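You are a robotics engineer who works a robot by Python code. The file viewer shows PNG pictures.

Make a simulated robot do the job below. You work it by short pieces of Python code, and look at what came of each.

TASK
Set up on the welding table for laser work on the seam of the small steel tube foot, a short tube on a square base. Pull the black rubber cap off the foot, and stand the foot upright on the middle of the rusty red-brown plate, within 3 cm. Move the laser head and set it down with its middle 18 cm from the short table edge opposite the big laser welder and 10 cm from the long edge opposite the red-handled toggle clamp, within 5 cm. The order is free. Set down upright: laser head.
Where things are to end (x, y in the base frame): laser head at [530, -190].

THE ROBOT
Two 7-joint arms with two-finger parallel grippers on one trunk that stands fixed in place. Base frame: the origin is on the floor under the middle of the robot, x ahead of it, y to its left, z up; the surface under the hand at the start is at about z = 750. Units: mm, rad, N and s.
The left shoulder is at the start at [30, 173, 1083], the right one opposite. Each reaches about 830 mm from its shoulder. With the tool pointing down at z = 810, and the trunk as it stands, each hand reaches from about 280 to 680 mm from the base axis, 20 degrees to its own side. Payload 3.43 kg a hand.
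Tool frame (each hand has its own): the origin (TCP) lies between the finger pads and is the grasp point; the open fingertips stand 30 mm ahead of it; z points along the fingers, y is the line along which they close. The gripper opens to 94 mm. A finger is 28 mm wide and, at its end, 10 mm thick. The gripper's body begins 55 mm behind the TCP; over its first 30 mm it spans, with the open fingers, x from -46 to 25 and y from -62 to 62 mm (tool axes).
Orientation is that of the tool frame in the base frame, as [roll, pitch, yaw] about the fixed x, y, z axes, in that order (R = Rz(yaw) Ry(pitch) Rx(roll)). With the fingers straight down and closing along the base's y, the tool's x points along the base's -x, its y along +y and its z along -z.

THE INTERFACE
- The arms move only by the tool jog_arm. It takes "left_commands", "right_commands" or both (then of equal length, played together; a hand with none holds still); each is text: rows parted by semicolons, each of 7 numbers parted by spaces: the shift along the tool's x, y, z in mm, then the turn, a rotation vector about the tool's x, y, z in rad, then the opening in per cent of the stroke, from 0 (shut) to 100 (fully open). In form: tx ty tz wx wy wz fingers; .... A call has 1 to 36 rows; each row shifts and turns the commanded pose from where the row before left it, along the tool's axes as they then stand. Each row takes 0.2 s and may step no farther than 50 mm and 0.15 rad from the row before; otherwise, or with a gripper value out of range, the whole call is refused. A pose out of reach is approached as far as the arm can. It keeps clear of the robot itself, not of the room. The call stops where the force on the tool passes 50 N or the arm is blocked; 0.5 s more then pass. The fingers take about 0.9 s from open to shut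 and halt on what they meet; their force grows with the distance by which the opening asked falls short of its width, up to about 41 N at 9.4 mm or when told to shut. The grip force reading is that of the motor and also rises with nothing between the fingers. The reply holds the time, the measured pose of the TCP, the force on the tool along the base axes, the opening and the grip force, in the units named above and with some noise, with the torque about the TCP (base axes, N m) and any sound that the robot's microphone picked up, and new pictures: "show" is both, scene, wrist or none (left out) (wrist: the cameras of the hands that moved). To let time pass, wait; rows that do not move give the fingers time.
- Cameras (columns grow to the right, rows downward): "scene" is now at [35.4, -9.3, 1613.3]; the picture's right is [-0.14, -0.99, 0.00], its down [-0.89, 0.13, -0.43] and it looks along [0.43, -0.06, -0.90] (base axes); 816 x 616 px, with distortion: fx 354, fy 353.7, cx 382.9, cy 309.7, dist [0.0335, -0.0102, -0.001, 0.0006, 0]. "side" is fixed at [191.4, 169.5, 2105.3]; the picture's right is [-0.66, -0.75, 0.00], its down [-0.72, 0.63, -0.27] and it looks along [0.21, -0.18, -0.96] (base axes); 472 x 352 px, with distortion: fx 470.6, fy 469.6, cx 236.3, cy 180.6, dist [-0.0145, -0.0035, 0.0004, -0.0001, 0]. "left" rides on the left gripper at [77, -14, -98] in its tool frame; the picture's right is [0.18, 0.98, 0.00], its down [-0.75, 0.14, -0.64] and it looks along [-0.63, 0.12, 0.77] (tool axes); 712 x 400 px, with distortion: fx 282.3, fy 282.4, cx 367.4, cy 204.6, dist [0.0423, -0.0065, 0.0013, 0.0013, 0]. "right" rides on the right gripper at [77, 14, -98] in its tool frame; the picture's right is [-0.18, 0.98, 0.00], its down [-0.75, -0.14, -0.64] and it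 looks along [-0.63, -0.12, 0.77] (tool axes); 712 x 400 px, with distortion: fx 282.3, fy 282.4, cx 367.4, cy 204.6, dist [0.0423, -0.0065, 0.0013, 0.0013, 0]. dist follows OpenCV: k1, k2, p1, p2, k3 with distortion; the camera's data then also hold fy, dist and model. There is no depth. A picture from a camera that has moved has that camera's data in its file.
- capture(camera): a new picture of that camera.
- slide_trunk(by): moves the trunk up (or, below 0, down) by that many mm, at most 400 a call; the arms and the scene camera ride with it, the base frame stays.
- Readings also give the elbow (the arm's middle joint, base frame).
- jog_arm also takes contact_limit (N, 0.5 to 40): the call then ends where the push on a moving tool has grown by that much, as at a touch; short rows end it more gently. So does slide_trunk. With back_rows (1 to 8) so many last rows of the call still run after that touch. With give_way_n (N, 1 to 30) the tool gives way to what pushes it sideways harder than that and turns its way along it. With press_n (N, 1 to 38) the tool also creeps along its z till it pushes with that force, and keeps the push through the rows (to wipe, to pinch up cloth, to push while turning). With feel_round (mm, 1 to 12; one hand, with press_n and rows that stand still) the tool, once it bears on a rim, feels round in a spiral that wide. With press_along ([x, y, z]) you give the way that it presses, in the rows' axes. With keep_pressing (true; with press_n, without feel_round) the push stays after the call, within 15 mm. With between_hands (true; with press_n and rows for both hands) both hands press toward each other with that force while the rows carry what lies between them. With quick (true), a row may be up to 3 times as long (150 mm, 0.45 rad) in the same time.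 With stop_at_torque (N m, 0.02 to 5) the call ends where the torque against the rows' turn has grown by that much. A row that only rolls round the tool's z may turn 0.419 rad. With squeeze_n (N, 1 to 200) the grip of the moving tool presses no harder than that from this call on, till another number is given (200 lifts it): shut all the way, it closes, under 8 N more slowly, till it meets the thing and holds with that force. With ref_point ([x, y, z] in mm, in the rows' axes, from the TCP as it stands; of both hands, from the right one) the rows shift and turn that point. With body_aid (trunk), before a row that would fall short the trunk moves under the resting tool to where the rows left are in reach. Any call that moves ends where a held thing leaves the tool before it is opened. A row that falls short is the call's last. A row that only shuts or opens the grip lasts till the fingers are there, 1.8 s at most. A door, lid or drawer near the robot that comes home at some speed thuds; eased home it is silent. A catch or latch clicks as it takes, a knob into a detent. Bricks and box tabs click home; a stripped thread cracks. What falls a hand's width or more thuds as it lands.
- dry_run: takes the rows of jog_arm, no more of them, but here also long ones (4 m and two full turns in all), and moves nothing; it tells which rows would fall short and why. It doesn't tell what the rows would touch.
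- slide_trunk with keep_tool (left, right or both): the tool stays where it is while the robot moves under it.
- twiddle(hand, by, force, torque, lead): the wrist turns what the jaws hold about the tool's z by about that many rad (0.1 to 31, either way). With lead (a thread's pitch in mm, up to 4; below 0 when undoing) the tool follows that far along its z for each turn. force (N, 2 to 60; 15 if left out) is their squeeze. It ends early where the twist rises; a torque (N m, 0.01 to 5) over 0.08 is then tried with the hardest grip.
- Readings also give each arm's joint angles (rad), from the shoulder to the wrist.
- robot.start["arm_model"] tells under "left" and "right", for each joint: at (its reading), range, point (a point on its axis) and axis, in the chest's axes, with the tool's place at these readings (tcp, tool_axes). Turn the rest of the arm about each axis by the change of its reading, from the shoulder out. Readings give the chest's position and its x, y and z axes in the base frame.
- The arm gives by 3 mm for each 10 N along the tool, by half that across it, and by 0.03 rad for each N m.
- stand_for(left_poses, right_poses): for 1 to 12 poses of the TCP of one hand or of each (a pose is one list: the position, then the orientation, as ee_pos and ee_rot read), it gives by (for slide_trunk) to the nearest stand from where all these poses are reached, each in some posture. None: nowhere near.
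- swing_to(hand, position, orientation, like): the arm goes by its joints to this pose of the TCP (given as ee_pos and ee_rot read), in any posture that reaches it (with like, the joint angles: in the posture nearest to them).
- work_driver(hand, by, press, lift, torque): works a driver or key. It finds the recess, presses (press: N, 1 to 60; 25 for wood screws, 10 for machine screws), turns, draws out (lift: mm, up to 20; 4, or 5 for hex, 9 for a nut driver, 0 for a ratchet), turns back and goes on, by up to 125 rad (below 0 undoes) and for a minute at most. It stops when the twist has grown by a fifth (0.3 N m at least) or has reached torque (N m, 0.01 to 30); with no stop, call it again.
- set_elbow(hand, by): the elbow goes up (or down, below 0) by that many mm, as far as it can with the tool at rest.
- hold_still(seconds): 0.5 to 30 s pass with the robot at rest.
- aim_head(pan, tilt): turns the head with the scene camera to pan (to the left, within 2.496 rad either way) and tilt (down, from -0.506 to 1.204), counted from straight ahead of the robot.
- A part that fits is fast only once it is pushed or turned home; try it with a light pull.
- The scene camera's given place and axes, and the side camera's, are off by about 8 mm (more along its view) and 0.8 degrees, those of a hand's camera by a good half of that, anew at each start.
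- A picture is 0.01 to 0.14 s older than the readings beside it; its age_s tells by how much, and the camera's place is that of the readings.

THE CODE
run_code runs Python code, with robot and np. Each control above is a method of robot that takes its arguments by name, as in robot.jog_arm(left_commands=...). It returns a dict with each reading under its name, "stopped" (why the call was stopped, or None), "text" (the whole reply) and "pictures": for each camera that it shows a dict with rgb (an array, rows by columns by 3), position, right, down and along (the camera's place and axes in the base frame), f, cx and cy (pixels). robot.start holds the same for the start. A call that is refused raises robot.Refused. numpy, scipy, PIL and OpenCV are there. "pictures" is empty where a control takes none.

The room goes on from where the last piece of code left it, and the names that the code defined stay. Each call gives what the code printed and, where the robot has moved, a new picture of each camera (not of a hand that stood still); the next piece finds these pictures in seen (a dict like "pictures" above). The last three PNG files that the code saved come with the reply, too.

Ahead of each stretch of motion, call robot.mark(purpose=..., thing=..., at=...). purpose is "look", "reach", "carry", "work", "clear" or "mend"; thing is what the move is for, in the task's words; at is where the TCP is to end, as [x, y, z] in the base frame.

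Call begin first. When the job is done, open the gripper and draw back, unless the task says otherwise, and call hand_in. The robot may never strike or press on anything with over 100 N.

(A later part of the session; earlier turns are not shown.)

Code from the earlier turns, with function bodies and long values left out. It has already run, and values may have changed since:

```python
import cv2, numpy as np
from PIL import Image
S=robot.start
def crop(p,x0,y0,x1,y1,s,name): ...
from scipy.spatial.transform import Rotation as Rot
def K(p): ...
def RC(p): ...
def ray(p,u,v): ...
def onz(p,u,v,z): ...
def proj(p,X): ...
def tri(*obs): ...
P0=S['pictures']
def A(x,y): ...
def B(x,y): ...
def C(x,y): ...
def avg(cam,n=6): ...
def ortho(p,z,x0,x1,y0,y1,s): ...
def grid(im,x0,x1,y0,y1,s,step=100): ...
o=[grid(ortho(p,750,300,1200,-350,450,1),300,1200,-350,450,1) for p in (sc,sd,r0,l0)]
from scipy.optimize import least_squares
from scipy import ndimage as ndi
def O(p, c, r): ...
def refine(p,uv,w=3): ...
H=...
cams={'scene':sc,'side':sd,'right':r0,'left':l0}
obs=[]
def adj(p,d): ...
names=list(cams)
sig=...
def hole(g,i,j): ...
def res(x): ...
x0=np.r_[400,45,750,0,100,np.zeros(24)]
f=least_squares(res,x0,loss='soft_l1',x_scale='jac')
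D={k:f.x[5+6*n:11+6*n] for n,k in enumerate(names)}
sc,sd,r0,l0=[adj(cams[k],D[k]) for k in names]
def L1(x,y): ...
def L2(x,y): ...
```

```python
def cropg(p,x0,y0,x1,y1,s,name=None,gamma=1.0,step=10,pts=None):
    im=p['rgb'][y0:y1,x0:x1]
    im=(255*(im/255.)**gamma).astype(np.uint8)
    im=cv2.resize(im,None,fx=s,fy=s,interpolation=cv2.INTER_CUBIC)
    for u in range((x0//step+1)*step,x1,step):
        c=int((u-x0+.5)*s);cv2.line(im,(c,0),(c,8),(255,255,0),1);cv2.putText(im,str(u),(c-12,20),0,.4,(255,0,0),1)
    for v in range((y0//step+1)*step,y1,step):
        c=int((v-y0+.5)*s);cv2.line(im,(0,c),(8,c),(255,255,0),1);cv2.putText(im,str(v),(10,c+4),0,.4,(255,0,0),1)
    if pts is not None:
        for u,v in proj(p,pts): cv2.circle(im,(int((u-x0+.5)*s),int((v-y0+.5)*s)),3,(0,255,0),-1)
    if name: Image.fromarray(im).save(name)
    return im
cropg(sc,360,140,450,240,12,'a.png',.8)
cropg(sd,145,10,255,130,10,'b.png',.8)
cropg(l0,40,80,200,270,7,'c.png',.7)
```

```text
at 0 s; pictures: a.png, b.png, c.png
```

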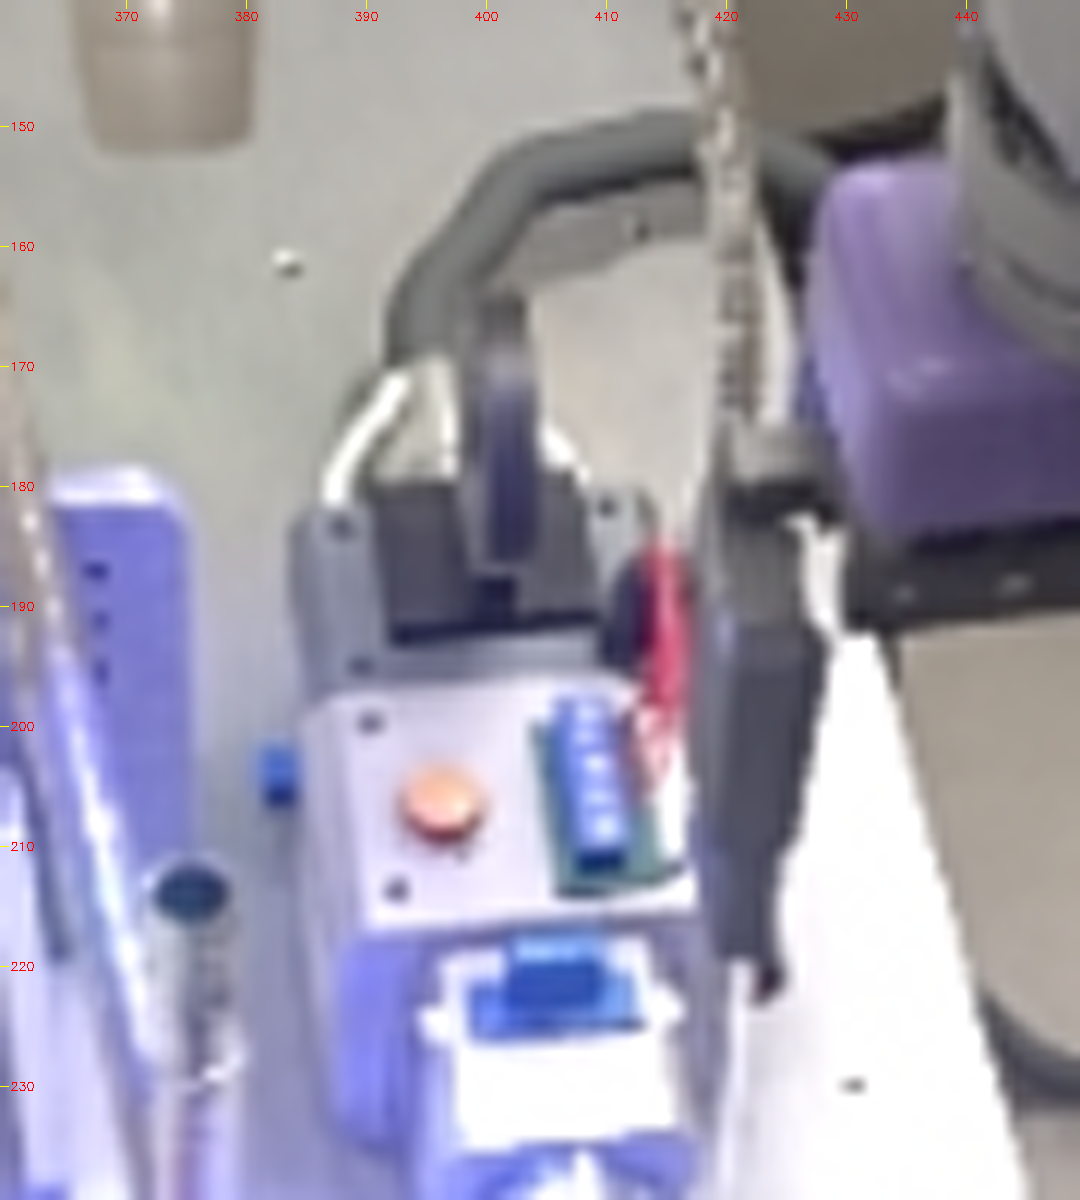

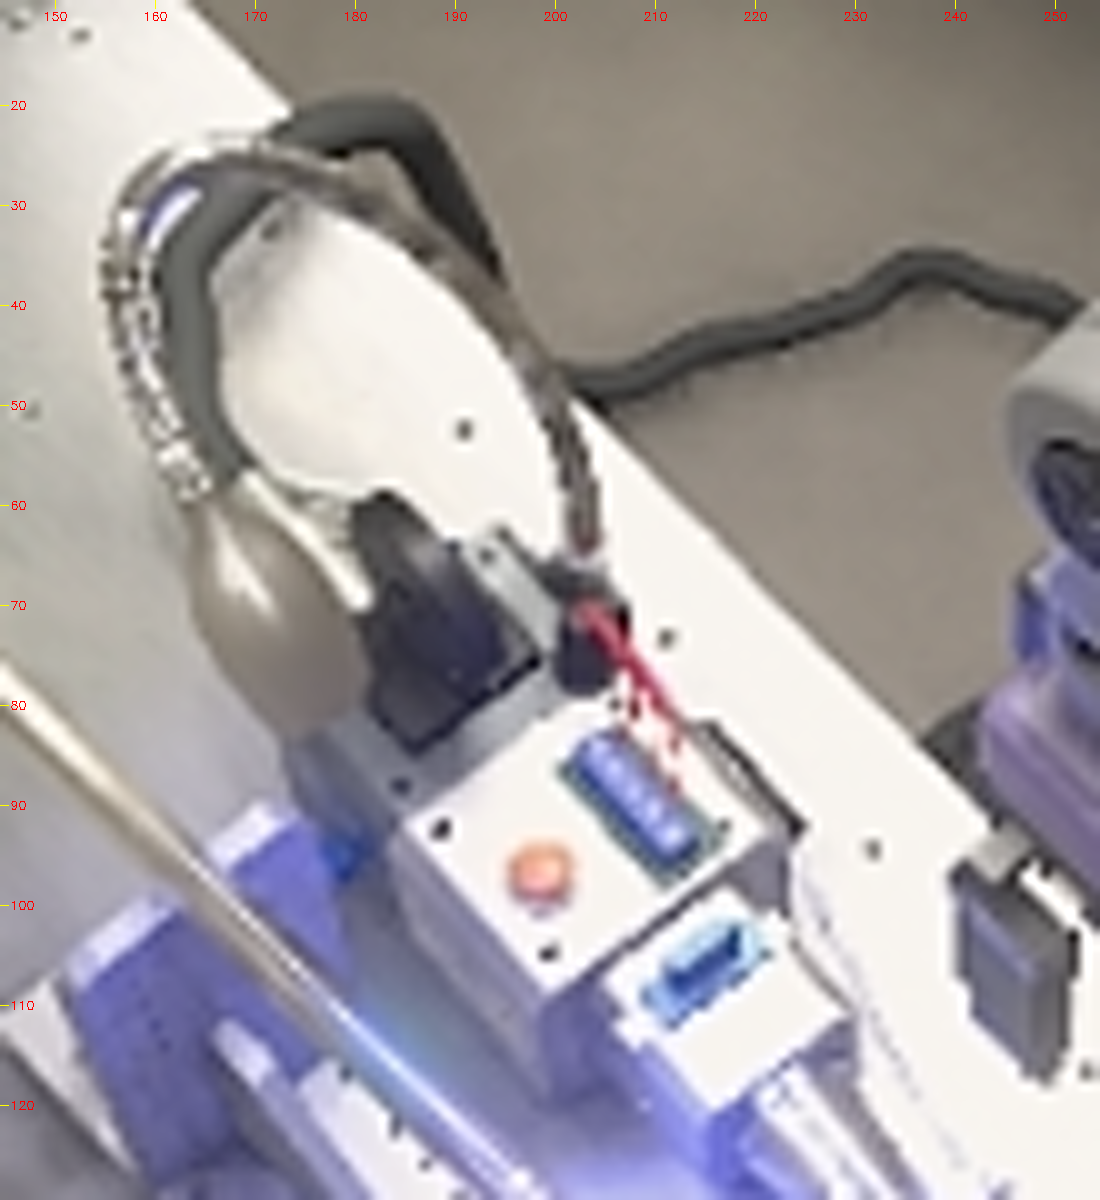

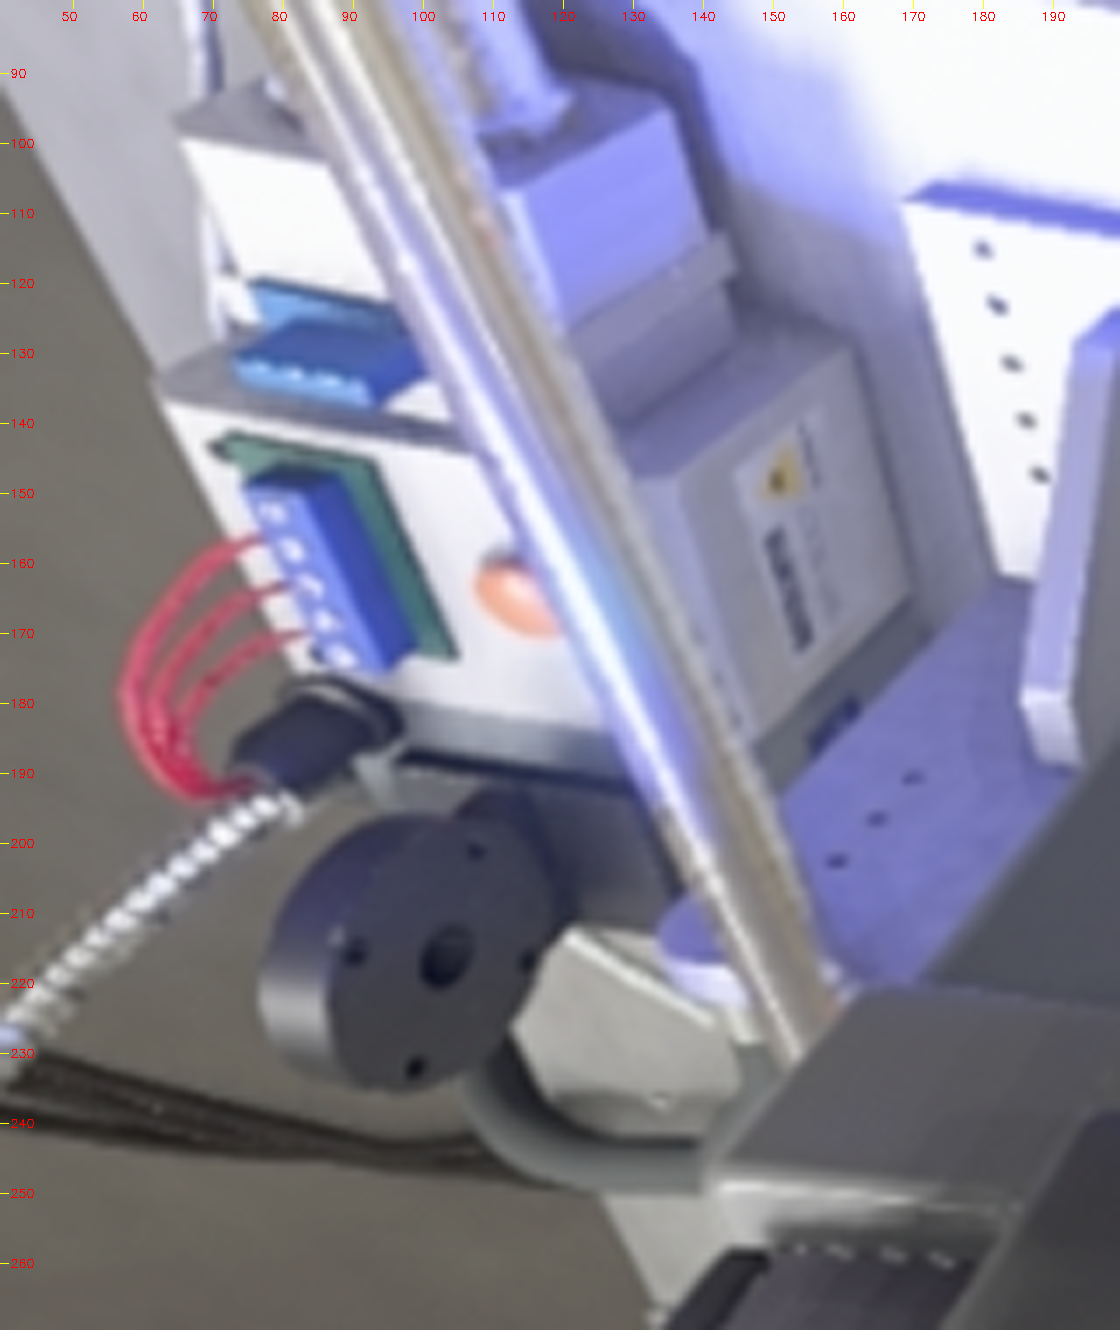

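```python
def ony(p,u,v,y):
    o,d=ray(p,u,v); return (o+d*(y-o[1])/d[1]).round(1)
def onx(p,u,v,x):
    o,d=ray(p,u,v); return (o+d*(x-o[0])/d[0]).round(1)
def a_(x,y): return (sc,360+x/12-.5,140+y/12-.5)
def b_(x,y): return (sd,145+x/10-.5,10+y/10-.5)
def c_(x,y): return (l0,40+x/7-.5,80+y/7-.5)
print('screw FL',tri(a_(397,890),b_(548,953),C(644,738)))
print('screw RL',tri(a_(370,722),b_(441,828),C(643,849)))
print('screw FR',tri(b_(724,826),c_(218,448),C(455,762)))
print('screw2 FL',tri(a_(360,665),b_(402,785),C(641,884)))
print('screw2 RL',tri(a_(342,525),C(640,961)))
print('screw2 RR',tri(a_(606,507),b_(487,555)))
print('body top FL',tri(a_(368,930),b_(552,993),C(668,709)))
print('body top FR',tri(b_(768,828),c_(165,402),C(418,740)))
print('block top FL',tri(a_(462,1147),b_(706,1112),C(617,555)))
print('block top FR',tri(a_(678,1135),b_(840,1013),c_(180,140),C(455,573)))
print('block side low',ony(*c_(668,108),-139),'side top',ony(*c_(510,192),-139))
print('body side',ony(*c_(852,348),-124),ony(*c_(680,478),-124),ony(*c_(912,595),-124),ony(*c_(757,748),-124))
print('disc plate FL',tri(a_(390,630),b_(415,742),C(622,907)))
print('disc plate FR',tri(b_(535,650),C(495,914),c_(395,760)))
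for y in(-160,-165,-170):print('disc',ony(*c_(447,957),y),ony(*c_(475,852),y),ony(*c_(355,950),y),ony(*c_(416,1067),y))
print('gooseneck base top',tri(b_(585,585),c_(262,790)))
print('blue tab',tri(a_(555,945),b_(715,945),c_(305,382),C(548,697)))
print('lamp mouth',tri((sc,373.3,151.5),b_(315,715),L1(118,826)))
print('lamp neck',tri(A(731,238),b_(200,505),L1(10,1065)))
print('cable start',tri(a_(420,365),b_(228,483)))
print('wire clamp',tri(A(912,785),C(430,363)))
cropg(sc,360,75,450,190,10,'a.png',.8)
cropg(l0,0,170,120,400,5,'b.png',.8)
cropg(r0,355,120,475,265,8,'c.png',.9)
```

```text
screw FL (array([ 709.1, -135.8,  828.8]), [0.4, 0.3, 0.4])
screw RL (array([ 760.9, -137.8,  829. ]), [0.2, 0.5, 0.4])
screw FR (array([ 704.1, -200.9,  831.8]), [0.7, 0.4, 0.3])
screw2 FL (array([ 780.3, -138.6,  827.6]), [0.3, 0.4, 0.1])
screw2 RL (array([ 823.5, -140.6,  828.9]), [0.3, 0.3])
screw2 RR (array([ 822.5, -206.9,  826.9]), [0.7, 0.7])
body top FL (array([ 698. , -127.7,  829.4]), [0.1, 0.6, 0.6])
body top FR (array([ 697.9, -212.3,  825.3]), [0.7, 1.1, 1.2])
block top FL (array([ 644. , -140.5,  816.1]), [0.9, 0.6, 0.7])
block top FR (array([ 641. , -191.1,  816.5]), [1.3, 1.1, 2.0, 1.4])
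block side low [ 643.8 -139.   763.1] side top [ 643.5 -139.   812.9]
body side [ 703.8 -124.   750.6] [ 703.2 -124.   817.1] [ 772.6 -124.   756. ] [ 772.7 -124.   824.2]
disc plate FL (array([ 785. , -147.6,  833.9]), [1.5, 1.8, 0.4])
disc plate FR (array([ 783.8, -196.4,  832.6]), [1.9, 2.4, 1.5])
disc [ 795.  -160.   881.7] [ 778.9 -160.   864.4] [ 777.5 -160.   898.3] [ 811.4 -160.   899.7]
disc [ 800.5 -165.   876.9] [ 784.2 -165.   859.4] [ 782.7 -165.   893.7] [ 817.1 -165.   895.2]
disc [ 806.  -170.   872.1] [ 789.4 -170.   854.3] [ 787.9 -170.   889.2] [ 822.8 -170.   890.6]
gooseneck base top (array([ 786.4, -217. ,  846. ]), [0.5, 0.5])
blue tab (array([ 674.6, -167.9,  843.5]), [1.3, 2.8, 1.7, 0.2])
lamp mouth (array([ 712.3,  -85.5, 1037.9]), [1.7, 1.5, 1.0])
lamp neck (array([ 747.8,  -87.3, 1093.2]), [4.6, 2.1, 5.0])
cable start (array([ 914.3, -175. ,  791.1]), [0.7, 0.7])
wire clamp (array([ 581.6, -188. ,  794. ]), [1.7, 1.7])
at 0 s; pictures: a.png, b.png, c.png
```

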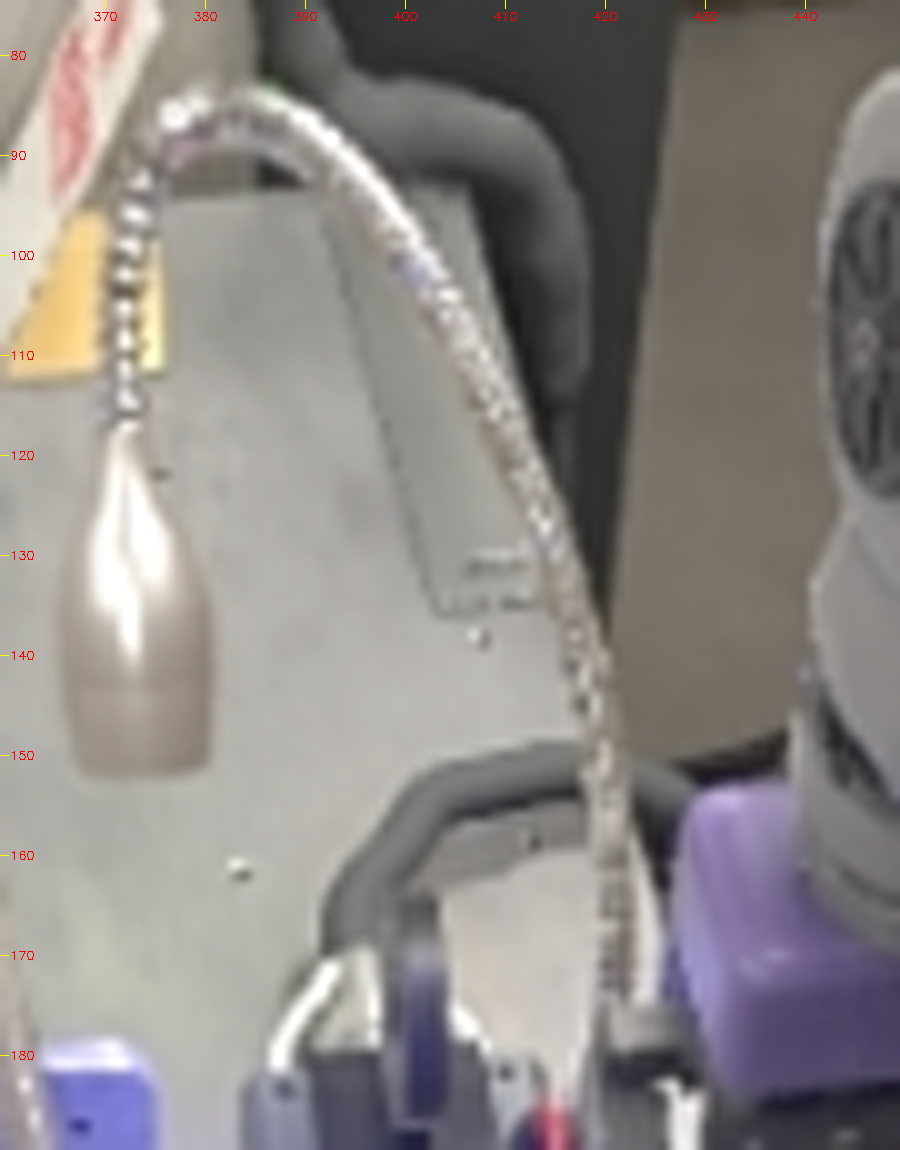

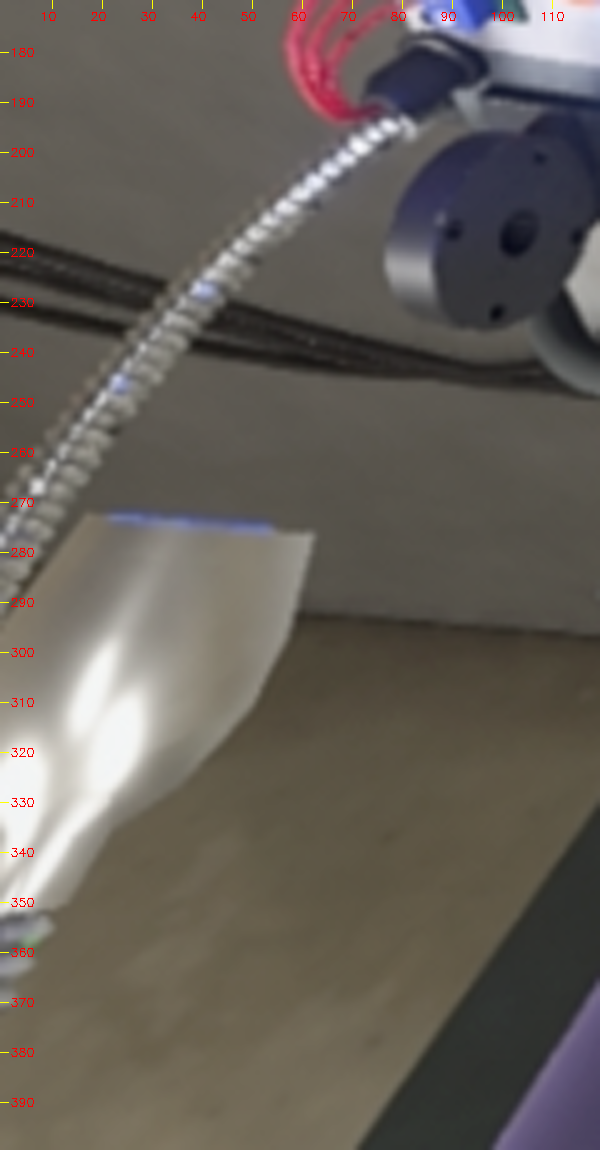

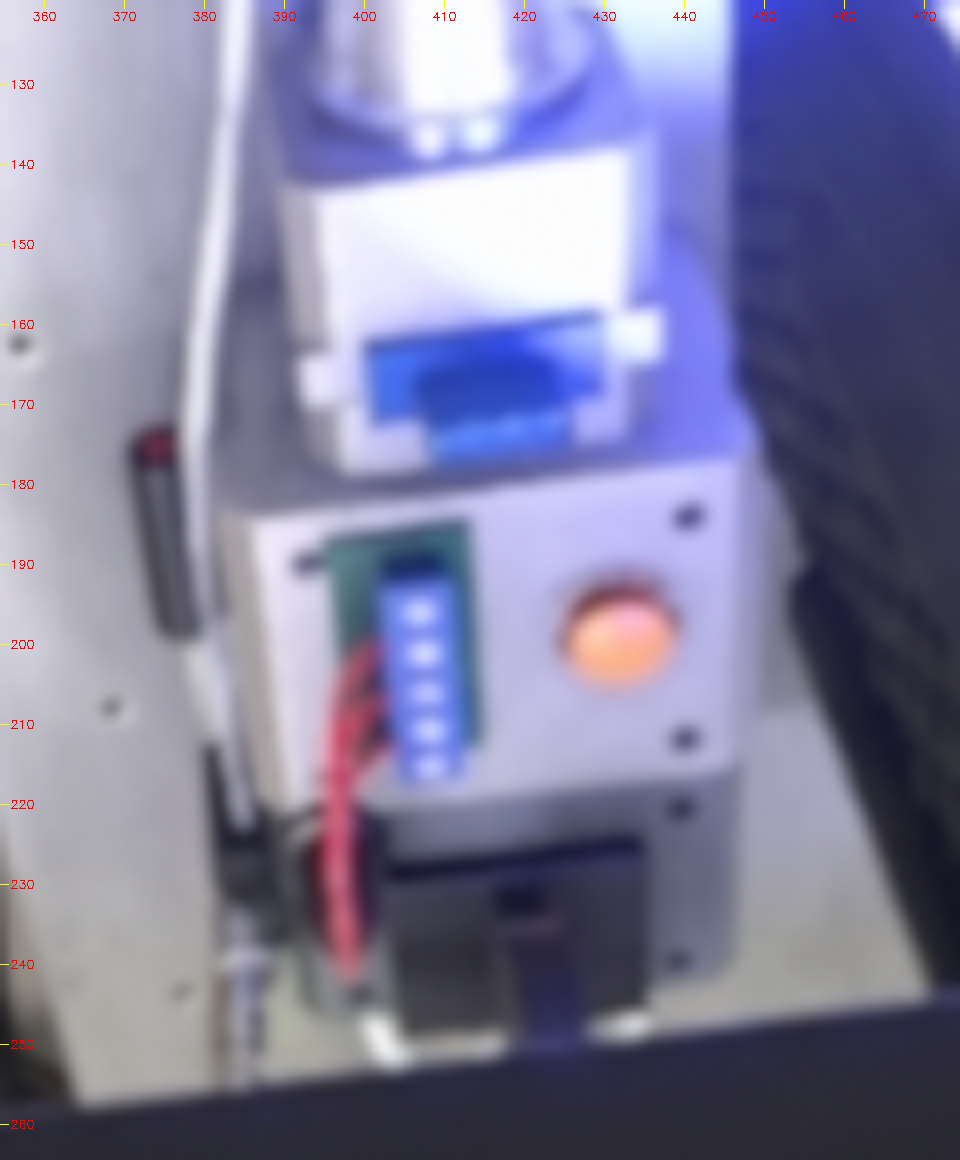

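```python
import json
for h in('left','right'):
    print(h,json.dumps(S['arm_model'][h],default=lambda o:np.array(o).tolist()))
print([k for k in S['arm_model']])
cropg(sc,280,305,325,352,20,'a.png',1.2,5)
cropg(sd,170,225,215,266,20,'b.png',1.0,5)
cropg(sc,420,60,510,225,7,'c.png',.8)
```

```text
left {"at": [-0.15341, 0.47787, -0.06353, 1.36328, -0.32742, 1.34827, 0.17698], "range": [[-2.25147, 2.25147], [-1.46608, 2.05949], [-2.56563, 2.56563], [0.03491, 2.56563], [-2.86234, 2.86234], [-2.00713, 2.00713], [-3.00197, 3.00197]], "point": [[30.0, 119.2, -148.5], [30.0, 173.4, 0.0], [74.0, 196.5, 83.0], [207.9, 242.3, 262.3], [308.7, 235.9, 274.1], [503.0, 201.2, 229.4], [503.0, 201.2, 159.4]], "axis": [[0.0, 0.3429, 0.9394], [0.1528, 0.9283, -0.3389], [-0.4544, -0.2385, -0.8583], [0.0968, 0.9446, -0.3137], [-0.9601, 0.1717, 0.2206], [0.176, 0.9844, 0.0], [-0.0001, 0.0, 1.0]], "slides": [false, false, false, false, false, false, false], "tcp": [503.0, 201.2, 24.4], "tool_axes": [[-1.0, 0.0, -0.0001], [0.0, 1.0, 0.0], [0.0001, 0.0, -1.0]]}
right {"at": [-0.12671, 0.6168, -0.13177, 1.31371, -0.29042, 1.23534, 0.11781], "range": [[-2.25147, 2.25147], [-1.46608, 2.05949], [-2.56563, 2.56563], [0.03491, 2.56563], [-2.86234, 2.86234], [-2.00713, 2.00713], [-3.00197, 3.00197]], "point": [[30.0, -119.2, -148.5], [30.0, -173.4, 0.0], [85.5, -193.9, 76.5], [244.1, -235.4, 235.7], [345.7, -233.6, 236.4], [535.4, -211.2, 169.8], [535.5, -211.2, 99.8]], "axis": [[0.0, 0.3429, -0.9394], [-0.1264, 0.9318, 0.3402], [0.5738, -0.211, 0.7913], [-0.019, 0.9626, 0.2704], [0.9378, 0.1109, -0.3291], [-0.1175, 0.9931, 0.0], [0.0001, 0.0, -1.0]], "slides": [false, false, false, false, false, false, false], "tcp": [535.5, -211.2, -35.2], "tool_axes": [[-1.0, 0.0, -0.0001], [0.0, 1.0, 0.0], [0.0001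, 0.0, -1.0]]}
['left', 'right']
at 0 s; pictures: a.png, b.png, c.png
```

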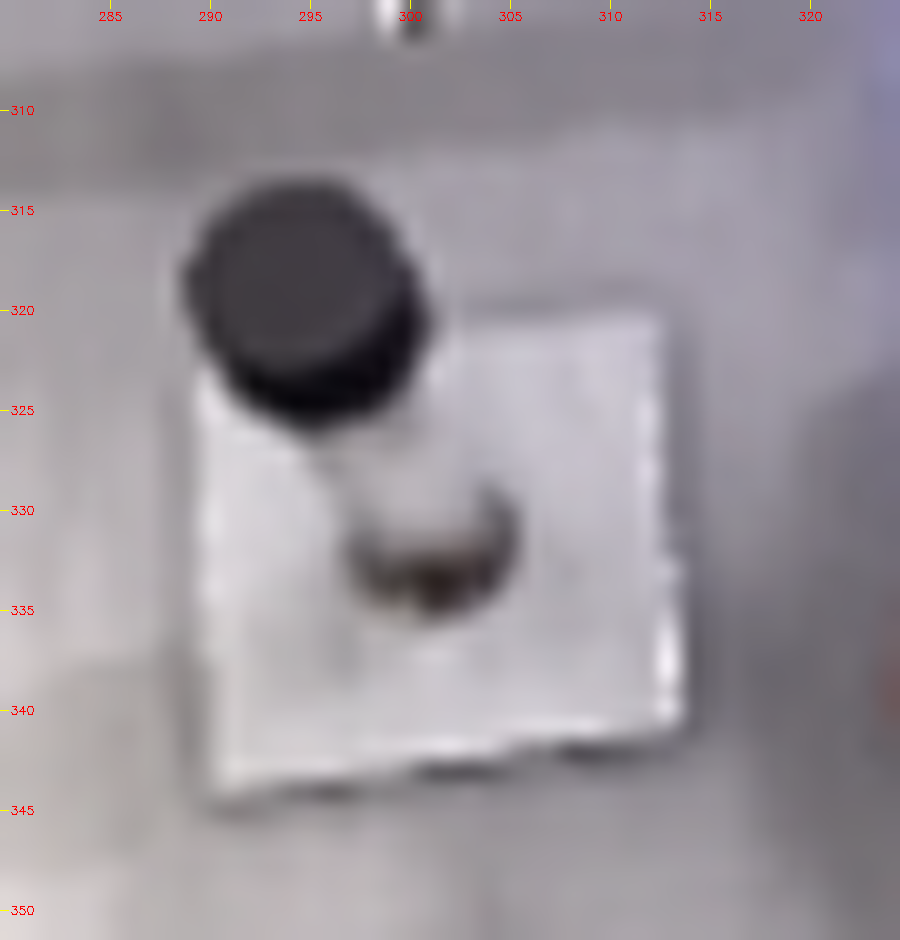

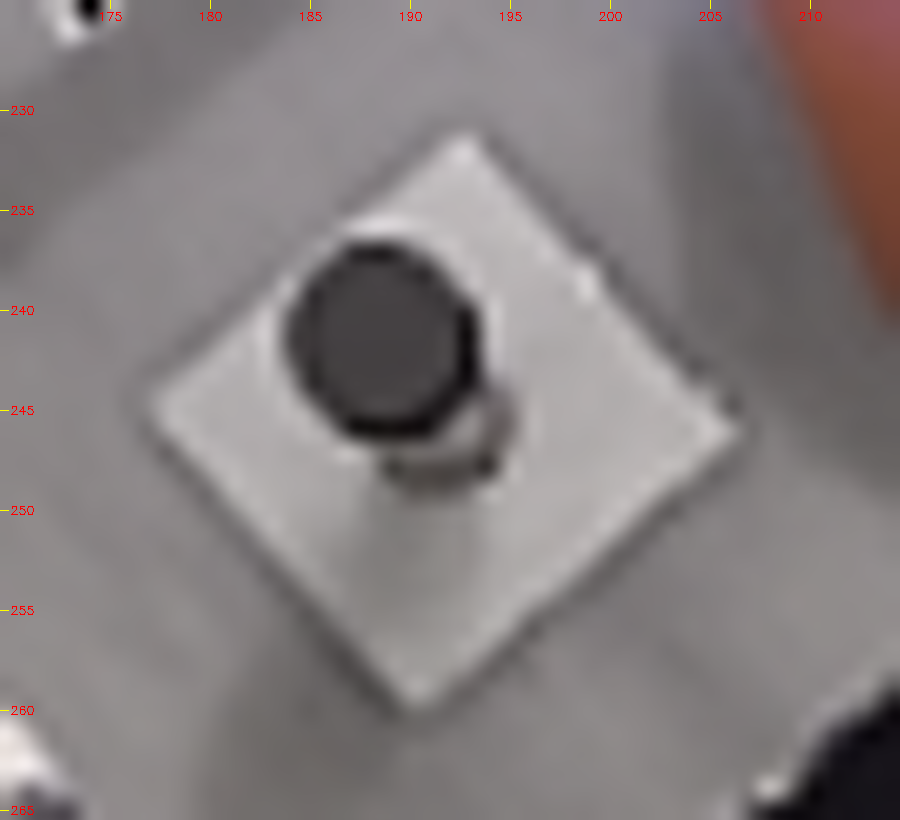

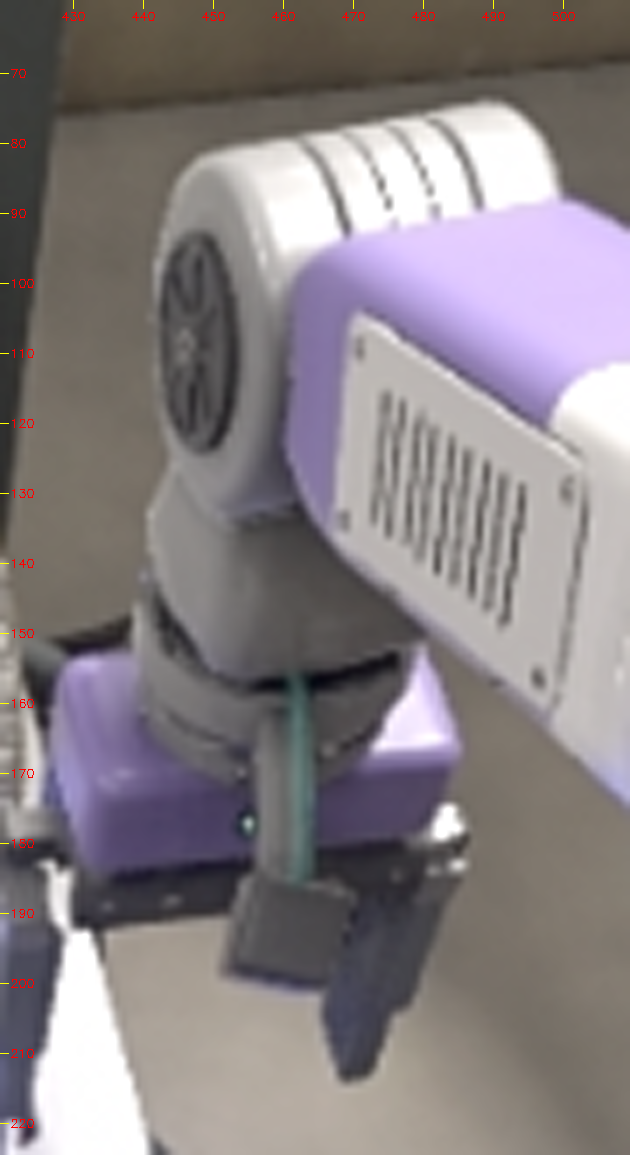

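```python
def fa(x,y): return (sc,280+x/20-.5,305+y/20-.5)
def fb(x,y): return (sd,170+x/20-.5,225+y/20-.5)
print('cap top',tri(fa(293,277),fb(374,335)))
for a in [(662,315),(684,722),(215,792)]: print(onz(*fa(*a),753).round(1))
for a in [(465,130),(740,430),(417,710),(145,410)]: print(onz(*fb(*a),753).round(1))
print('tube base',onz(*fa(432,545),753).round(1),onz(*fb(443,420),753).round(1))
print('cap dia',np.linalg.norm(onz(*fb(282,335),833)-onz(*fb(466,335),833)),np.linalg.norm(onz(*fa(183,277),833)-onz(*fa(402,277),833)))
# cap lower rim
o,d=ray(*fa(345,422))
for z in (805,810,815,820): q=onz(*fa(345,422),z);print(z,np.hypot(q[0]-421,q[1]-146))
# gooseneck
def ga(x,y): return (sc,360+x/10-.5,75+y/10-.5)
cs=[(618,1000),(612,880),(603,760),(575,630),(535,510),(480,375),(410,255),(330,155),(250,115),(180,120),(138,190),(124,300),(124,420)]
cb=[(585,560),(580,480),(555,405),(505,325),(440,250),(370,200),(300,167),(230,153),(170,165),(130,215),(120,280),(135,370),(165,440),(195,500)]
cb=np.array(cb,float);t=np.linspace(0,len(cb)-1,300);cbi=np.c_[np.interp(t,range(len(cb)),cb[:,0]),np.interp(t,range(len(cb)),cb[:,1])]
for n,a in enumerate(cs):
    rs=[tri(ga(*a),b_(*b)) for b in cbi]
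    e=np.array([r[1][0] for r in rs])
    idx=[i for i in range(1,299) if e[i]<=e[i-1] and e[i]<e[i+1] and e[i]<4]
    print(a,[(rs[i][0].tolist(),e[i]) for i in idx])
# left camera points of gooseneck
for u,v in[(80,194.5),(60,209),(40,229),(20,252),(2,280)]: print([ony(l0,u,v,y).tolist() for y in(-210,-220)])
# hand outline
def ha(x,y): return (sc,420+x/7-.5,60+y/7-.5)
print('cam housing',tri(ha(290,935),B(1143,412)))
print('housing corner',onz(*ha(100,760),1048+100),onz(*ha(455,735),1148))
print('wrist',onx(*ha(185,345),535))
```

```text
cap top (array([421.3, 147.7, 834.5]), [0.6, 0.6])
[449.6 116.2 753. ]
[391.8 116.8 753. ]
[390.9 176.3 753. ]
[450.1 117.8 753. ]
[390.8 116.4 753. ]
[391.  176.6 753. ]
[449.6 178.2 753. ]
tube base [421.1 147.5 753. ] [420.1 147.3 753. ]
cap dia 24.838926556022138 26.065780443506952
805 5.49768242677665
810 7.616169849902048
815 9.939344334173088
820 12.352249993333112
(618, 1000) [([804.4, -232.6, 866.8], np.float64(0.0)), ([1195.1, -346.1, 490.2], np.float64(0.0))]
(612, 880) [([798.7, -225.1, 914.2], np.float64(0.1)), ([1061.3, -299.3, 675.5], np.float64(0.1))]
(603, 760) [([810.0, -221.8, 943.4], np.float64(0.1)), ([823.6, -226.3, 931.9], np.float64(0.8)), ([828.5, -227.8, 927.7], np.float64(0.9)), ([836.0, -230.0, 921.4], np.float64(1.1)), ([843.6, -232.3, 915.0], np.float64(1.3)), ([848.7, -233.8, 910.6], np.float64(1.4)), ([856.4, -236.1, 904.1], np.float64(1.6)), ([864.3, -238.4, 897.4], np.float64(1.8)), ([872.2, -240.8, 890.7], np.float64(2.0)), ([943.3, -258.4, 829.0], np.float64(0.0))]
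(575, 630) [([814.3, -211.8, 979.9], np.float64(0.0)), ([821.2, -213.8, 974.3], np.float64(0.2)), ([825.9, -215.1, 970.6], np.float64(0.3)), ([830.6, -216.5, 966.8], np.float64(0.4)), ([852.2, -221.6, 949.3], np.float64(0.0)), ([858.6, -223.1, 944.0], np.float64(0.2)), ([867.3, -225.1, 937.0], np.float64(0.5)), ([876.1, -227.1, 929.8], np.float64(0.8)), ([885.0, -229.1, 922.5], np.float64(1.1))]
(535, 510) [([765.6, -186.8, 1051.6], np.float64(0.0)), ([769.7, -187.9, 1048.5], np.float64(0.1)), ([773.8, -189.0, 1045.4], np.float64(0.2)), ([778.0, -190.1, 1042.3], np.float64(0.3)), ([782.1, -191.2, 1039.2], np.float64(0.4)), ([786.3, -192.4, 1036.0], np.float64(0.5)), ([790.6, -193.5, 1032.9], np.float64(0.6)), ([794.8, -194.6, 1029.7], np.float64(0.7)), ([823.9, -201.0, 1007.3], np.float64(0.0)), ([829.7, -202.2, 1002.8], np.float64(0.2)), ([837.6, -203.9, 996.7], np.float64(0.5)), ([843.6, -205.1, 992.0], np.float64(0.7))]
(480, 375) [([707.7, -158.9, 1127.0], np.float64(0.0)), ([724.4, -163.6, 1115.5], np.float64(1.0)), ([728.1, -164.5, 1113.0], np.float64(1.1)), ([731.7, -165.4, 1110.4], np.float64(1.2)), ([737.2, -166.8, 1106.5], np.float64(1.4)), ([741.0, -167.7, 1103.9], np.float64(1.5)), ([744.7, -168.6, 1101.3], np.float64(1.6)), ([748.4, -169.5, 1098.6], np.float64(1.7)), ([752.2, -170.5, 1096.0], np.float64(1.8)), ([756.0, -171.4, 1093.3], np.float64(1.9)), ([759.8, -172.4, 1090.6], np.float64(2.0)), ([813.0, -182.2, 1052.0], np.float64(0.1))]
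(410, 255) [([655.4, -132.8, 1188.6], np.float64(0.0)), ([699.0, -145.1, 1160.7], np.float64(3.9)), ([812.3, -164.0, 1082.9], np.float64(0.0))]
(330, 155) [([619.0, -111.4, 1231.4], np.float64(0.1)), ([808.2, -144.3, 1109.7], np.float64(0.0))]
(250, 115) [([804.0, -125.9, 1122.6], np.float64(0.0))]
(180, 120) [([792.8, -109.1, 1129.9], np.float64(0.1))]
(138, 190) [([783.6, -98.9, 1122.0], np.float64(0.1))]
(124, 300) [([778.1, -94.5, 1102.0], np.float64(0.1))]
(124, 420) [([768.0, -92.6, 1081.7], np.float64(0.0))]
[[786.9, -210.0, 849.8], [796.3, -220.0, 840.6]]
[[785.7, -210.0, 886.2], [795.0, -220.0, 877.9]]
[[791.4, -210.0, 922.1], [800.8, -220.0, 914.8]]
[[800.1, -210.0, 956.2], [809.7, -220.0, 949.7]]
[[815.4, -210.0, 988.9], [825.5, -220.0, 983.2]]
cam housing (array([ 453.6, -201.6, 1155.3]), [1.0, 1.0])
housing corner [ 524.5678584  -172.39929649 1148.        ] [ 519.41595299 -262.79421295 1148.        ]
wrist [ 535.  -179.7 1249.2]
at 0 s; pictures: none, as the robot has not moved
```

```python
from scipy.spatial.transform import Slerp
from scipy.interpolate import PchipInterpolator, CubicSpline
AM=S['arm_model'];CH=np.array(S['chest position'])
def fk(h,q,ch=None):
    m=AM[h];R=np.eye(3);t=np.zeros(3);pts=[]
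    for i in range(7):
        p=np.array(m['point'][i]);a=np.array(m['axis'][i]);a=a/np.linalg.norm(a)
        pts.append(R@p+t)
        Ri=Rot.from_rotvec(a*(q[i]-m['at'][i])).as_matrix()
        t=t+R@(p-Ri@p);R=R@Ri
    c=CH if ch is None else ch
    return R@np.array(m['tcp'])+t+c,R@np.array(m['tool_axes']).T,np.array(pts)+c
def ik(h,q,p,R):
    q=np.array(q,float);rg=np.array(AM[h]['range'])
    def e(q):
        a,b,_=fk(h,q);return np.r_[(p-a)/300,Rot.from_matrix(R@b.T).as_rotvec()]
    for _ in range(15):
        e0=e(q)
        if np.linalg.norm(e0)<1e-4:break
        J=np.array([(e0-e(q+1e-5*np.eye(7)[i]))/1e-5 for i in range(7)]).T
        q=np.clip(q+J.T@np.linalg.solve(J@J.T+1e-4*np.eye(6),e0),rg[:,0],rg[:,1])
    return q,np.linalg.norm(e(q))
RD=np.diag([-1.,1,-1])
def ori(az,tilt): # az: heading (deg), tilt: forward from straight down (deg)
    return Rot.from_euler('z',az,degrees=True).as_matrix()@Rot.from_euler('y',-tilt,degrees=True).as_matrix()@RD
def pose(r,h): return np.array(r[h+'_ee_pos'],float),Rot.from_euler('xyz',r[h+'_ee_rot']).as_matrix()
def path(wps,n,ease=True):
    # wps: (s,pos,R,open) with s 0..1
    s=np.array([w[0] for w in wps],float)
    P=PchipInterpolator(s,np.array([w[1] for w in wps],float))
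    R0=wps[0][2]
    V=PchipInterpolator(s,np.array([Rot.from_matrix(R0.T@w[2]).as_rotvec() for w in wps]))
    u=np.linspace(0,1,n+1)
    if ease: u=.45*u+.55*(3*u**2-2*u**3)
    return [(P(x),R0@Rot.from_rotvec(V(x)).as_matrix(),float(np.interp(x,s,[w[3] for w in wps]))) for x in u]
def rows(pa):
    out=[];mx=[0,0]
    for (p0,R0,_),(p1,R1,g) in zip(pa[:-1],pa[1:]):
        d=R0.T@(p1-p0);w=Rot.from_matrix(R0.T@R1).as_rotvec()
        mx=[max(mx[0],np.linalg.norm(d)),max(mx[1],np.linalg.norm(w))]
        out.append('%.2f %.2f %.2f %.5f %.5f %.5f %.1f'%(*d,*w,g))
    assert mx[0]<50 and mx[1]<.15,mx
    return '; '.join(out)
def box(x0,x1,y0,y1,z0,z1,st=8):
    g=np.meshgrid(*[np.linspace(a,b,max(2,int((b-a)/st)+1)) for a,b in((x0,x1),(y0,y1),(z0,z1))])
    return np.stack([a.ravel() for a in g],1)
def handpts(h,g):
    w=g*.47;cy=14 if h=='right' else -14
    return np.vstack([box(-14,14,w,w+10,0,30),box(-14,14,-w-10,-w,0,30),box(-14,14,w,w+18,-55,0),box(-14,14,-w-18,-w,-55,0),
      box(-46,25,-62,62,-85,-55),box(-46,30,-50,50,-110,-85),box(-38,38,-38,38,-170,-110,12),box(-45,45,-45,45,-245,-170,15),box(57,100,cy-20,cy+20,-130,-85)])
def seg(a,b,st=8): 
    a,b=np.array(a,float),np.array(b,float);return np.linspace(a,b,int(np.linalg.norm(b-a)/st)+2)
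from scipy.spatial import cKDTree
frame=np.vstack([seg([528,-66,865],[532,-67,1039]),seg([529,-65,922],[522,300,924]),seg([522,306,924],[522,306,750]),seg([529,-65,922],[1008,-41,926])])
TF=cKDTree(frame)
def W(h,x): return handpts(h,x[2])@x[1].T+x[0]
def tabclear(P):
    m=(P[:,0]>345)&(P[:,1]>-295)&(P[:,1]<390)
    return P[m,2].min()-749 if m.any() else 999
FOOT=np.array([420.6,147.2,753.])
AZ=35
Rh=ori(AZ,60);Rp=ori(AZ,0)
u_=np.array([np.cos(np.radians(AZ)),np.sin(np.radians(AZ)),0])
gH=np.array([420.6,147.2,786])-12*Rh[:,2]
preH=gH-60*u_+[0,0,18]
prP,prR=pose(S,'right');plP,plR=pose(S,'left')
paR=path([(0,prP,prR,100),(.35,[430,-130,985],ori(10,22),85),(.7,[365,20,880],ori(27,48),65),(1,preH,Rh,55)],15)
paL=path([(0,plP,plR,100),(.5,[440,175,1040],ori(18,0),75),(1,[420.6,147.2,925],Rp,55)],15)
qR=S['right_joint angles'];qL=S['left_joint angles']
for a,b in zip(paR,paL):
    qR,e1=ik('right',qR,a[0],a[1]);qL,e2=ik('left',qL,b[0],b[1])
    A_,B_=W('right',a),W('left',b)
    print(a[0].round(),round(TF.query(A_)[0].min()-10),round(tabclear(A_)),b[0].round(),round(TF.query(B_)[0].min()-10),'hands',round(cKDTree(A_).query(B_)[0].min()),qR.round(2),fk('right',qR)[2][3].round(),round(e1,3))
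A_=W('right',(gH,Rh,22));B_=W('left',(np.array([420.6,147.2,846]),Rp,50));print('at grip',cKDTree(A_).query(B_)[0].min(),tabclear(A_),TF.query(B_)[0].min()-10)
print(robot.dry_run(left_commands=rows(paL),right_commands=rows(paR))['text'])
print('cabinet',tri((sc,665,262),(sd,424,63)))
```

```text
[ 536. -212. 1048.] 70 269 [ 504.  201. 1108.] 144 hands 282 [-0.13  0.62 -0.13  1.3  -0.29  1.24  0.11] [ 244. -235. 1318.] 0.0
[ 523. -206. 1044.] 65 264 [ 497.  199. 1105.] 142 hands 277 [-0.14  0.56 -0.13  1.43 -0.31  1.14  0.14] [ 228. -238. 1331.] 0.0
[ 506. -197. 1036.] 58 256 [ 489.  197. 1100.] 138 hands 268 [-0.17  0.49 -0.14  1.59 -0.34  1.02  0.17] [ 209. -241. 1344.] 0.0
[ 486. -185. 1026.] 56 245 [ 480.  193. 1093.] 132 hands 254 [-0.2   0.42 -0.14  1.76 -0.38  0.87  0.22] [ 189. -244. 1356.] 0.0
[ 465. -168. 1013.] 57 232 [ 469.  190. 1084.] 125 hands 233 [-0.24  0.35 -0.16  1.94 -0.45  0.7   0.29] [ 171. -244. 1366.] 0.0
[ 444. -147.  998.] 66 216 [ 459.  186. 1073.] 117 hands 207 [-0.32  0.32 -0.19  2.11 -0.57  0.51  0.42] [ 157. -241. 1373.] 0.0
[ 424. -122.  979.] 80 197 [ 450.  182. 1061.] 109 hands 181 [-0.48  0.32 -0.32  2.27 -0.82  0.3   0.68] [ 151. -226. 1379.] 0.0
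[404. -89. 956.] 93 174 [ 443.  177. 1047.] 99 hands 155 [-1.21  0.66 -1.12  2.42 -1.26 -0.27  1.29] [ 133.  -82. 1377.] 0.0
[384. -48. 928.] 93 147 [ 437.  173. 1032.] 89 hands 135 [-1.31  0.91 -1.12  2.54 -0.73 -0.59  0.92] [ 128.   -4. 1342.] 0.0
[370.  -9. 901.] 107 121 [ 433.  168. 1016.] 79 hands 124 [-1.37  1.14 -1.03  2.57 -0.46 -0.86  0.85] [ 119.   58. 1293.] 0.036
[365.  23. 878.] 118 99 [429. 164. 999.] 71 hands 118 [-1.4   1.29 -0.92  2.56 -0.27 -1.01  0.83] [ 111.   92. 1252.] 0.0
[364.  48. 859.] 126 80 [425. 159. 981.] 65 hands 111 [-1.41  1.4  -0.83  2.52 -0.13 -1.09  0.82] [ 105.  112. 1219.] 0.0
[363.  69. 842.] 134 64 [423. 156. 964.] 62 hands 102 [-1.43  1.49 -0.77  2.46 -0.02 -1.14  0.8 ] [  99.  124. 1193.] 0.0
[363.  86. 828.] 141 51 [421. 152. 948.] 62 hands 95 [-1.44  1.55 -0.73  2.41  0.06 -1.17  0.79] [  95.  132. 1173.] 0.0
[363.  98. 818.] 143 41 [421. 149. 935.] 59 hands 88 [-1.44  1.6  -0.7   2.36  0.11 -1.19  0.78] [  93.  136. 1159.] 0.0
[363. 107. 810.] 145 34 [421. 147. 925.] 55 hands 83 [-1.44  1.62 -0.68  2.33  0.14 -1.2   0.78] [  92.  139. 1149.] 0.0
at grip 7.239553092877965 15.875644347017897 21.681289650757414
Traceback (most recent call last):
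  File "code9", line 76, in <module>
    print(robot.dry_run(left_commands=rows(paL),right_commands=rows(paR))['text'])
                                                               ~~~~^^^^^
  File "code9", line 43, in rows
    assert mx[0]<50 and mx[1]<.15,mx
           ^^^^^^^^^^^^^^^^^^^^^^
AssertionError: [np.float64(52.30374480789625), np.float64(0.14635125267871887)]
at 0 s; pictures: none, as the robot has not moved
```

```python
rng=np.random.default_rng(0)
def family(h,p,R,n=40):
    rg=np.array(AM[h]['range']);out=[]
    for _ in range(n):
        q=np.array(AM[h]['at'])+rng.normal(0,.7,7);q=np.clip(q,rg[:,0],rg[:,1])
        for _ in range(3): q,e=ik(h,q,p,R)
        if e<1e-3: out.append((fk(h,q)[2][3],q))
    out.sort(key=lambda t:t[0][1]);last=None
    for el,q in out:
        if last is None or np.linalg.norm(el-last)>60: print('   ',el.round(),q.round(2));last=el
for az,t in((35,60),(60,55),(80,50)):
    R=ori(az,t);p=np.array([420.6,147.2,786])-12*R[:,2];print(az,t,'wrist',(p-205*R[:,2]).round());family('right',p,R,25)
    pa=path([(0,prP,prR,100),(.35,[440,-140,985],ori(az*.35,t*.35),85),(.7,[400,-10,880],ori(az*.75,t*.8),65),(1,p,R,55)],20)
    print(robot.dry_run(right_commands=rows(pa))['text'])
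print('cabinet',tri((sc,665,262),(sd,424,63)))
```

```text
35 60 wrist [267.  39. 894.]
    [ 350. -203. 1049.] [ 0.19  1.55  0.61  2.1   0.03 -1.21 -1.19]
    [ 353. -165. 1096.] [ 0.01  1.44  0.46  2.1   0.05 -1.2  -0.95]
    [ 340. -106. 1146.] [-0.24  1.35  0.24  2.1   0.08 -1.18 -0.65]
    [ 166.  109. 1168.] [-1.2   1.53 -0.59  2.1   0.11 -1.07  0.51]
    [  16.  145. 1019.] [-1.72  2.06 -0.97  2.1   0.03 -1.01  1.42]
every row is in reach
60 55 wrist [332.  -7. 910.]
    [ 260. -297.  893.] [ 0.77  1.95  1.09  2.04  0.52 -0.82 -2.62]
    [ 347. -192. 1146.] [ 0.03  1.27  0.34  2.04 -0.29 -0.63 -0.86]
    [ 322.  -93. 1197.] [-0.38  1.21 -0.07  2.04 -0.51 -0.8  -0.27]
    [ 295.  -34. 1207.] [-0.61  1.25 -0.3   2.04 -0.56 -0.92 -0.  ]
every row is in reach
80 50 wrist [392. -17. 925.]
    [ 325. -292. 1024.] [ 0.51  1.55  0.89  1.87  1.2  -0.4  -3.  ]
    [ 342. -254. 1102.] [ 0.28  1.34  0.61  1.87  0.64 -0.12 -2.2 ]
    [ 344. -204. 1154.] [ 0.05  1.23  0.35  1.87 -1.04 -0.21 -0.34]
    [ 328. -123. 1198.] [-0.29  1.18 -0.04  1.87 -1.21 -0.52  0.08]
    [ 286.  -17. 1206.] [-0.69  1.28 -0.5   1.87 -1.12 -0.91  0.33]
    [ 251.   42. 1183.] [ 2.25 -1.43  2.4   1.87  2.12  1.14 -2.66]
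every row is in reach
cabinet (array([ 332.3, -577. , 1046.6]), [0.4, 0.4])
at 0 s; pictures: scene, side
```

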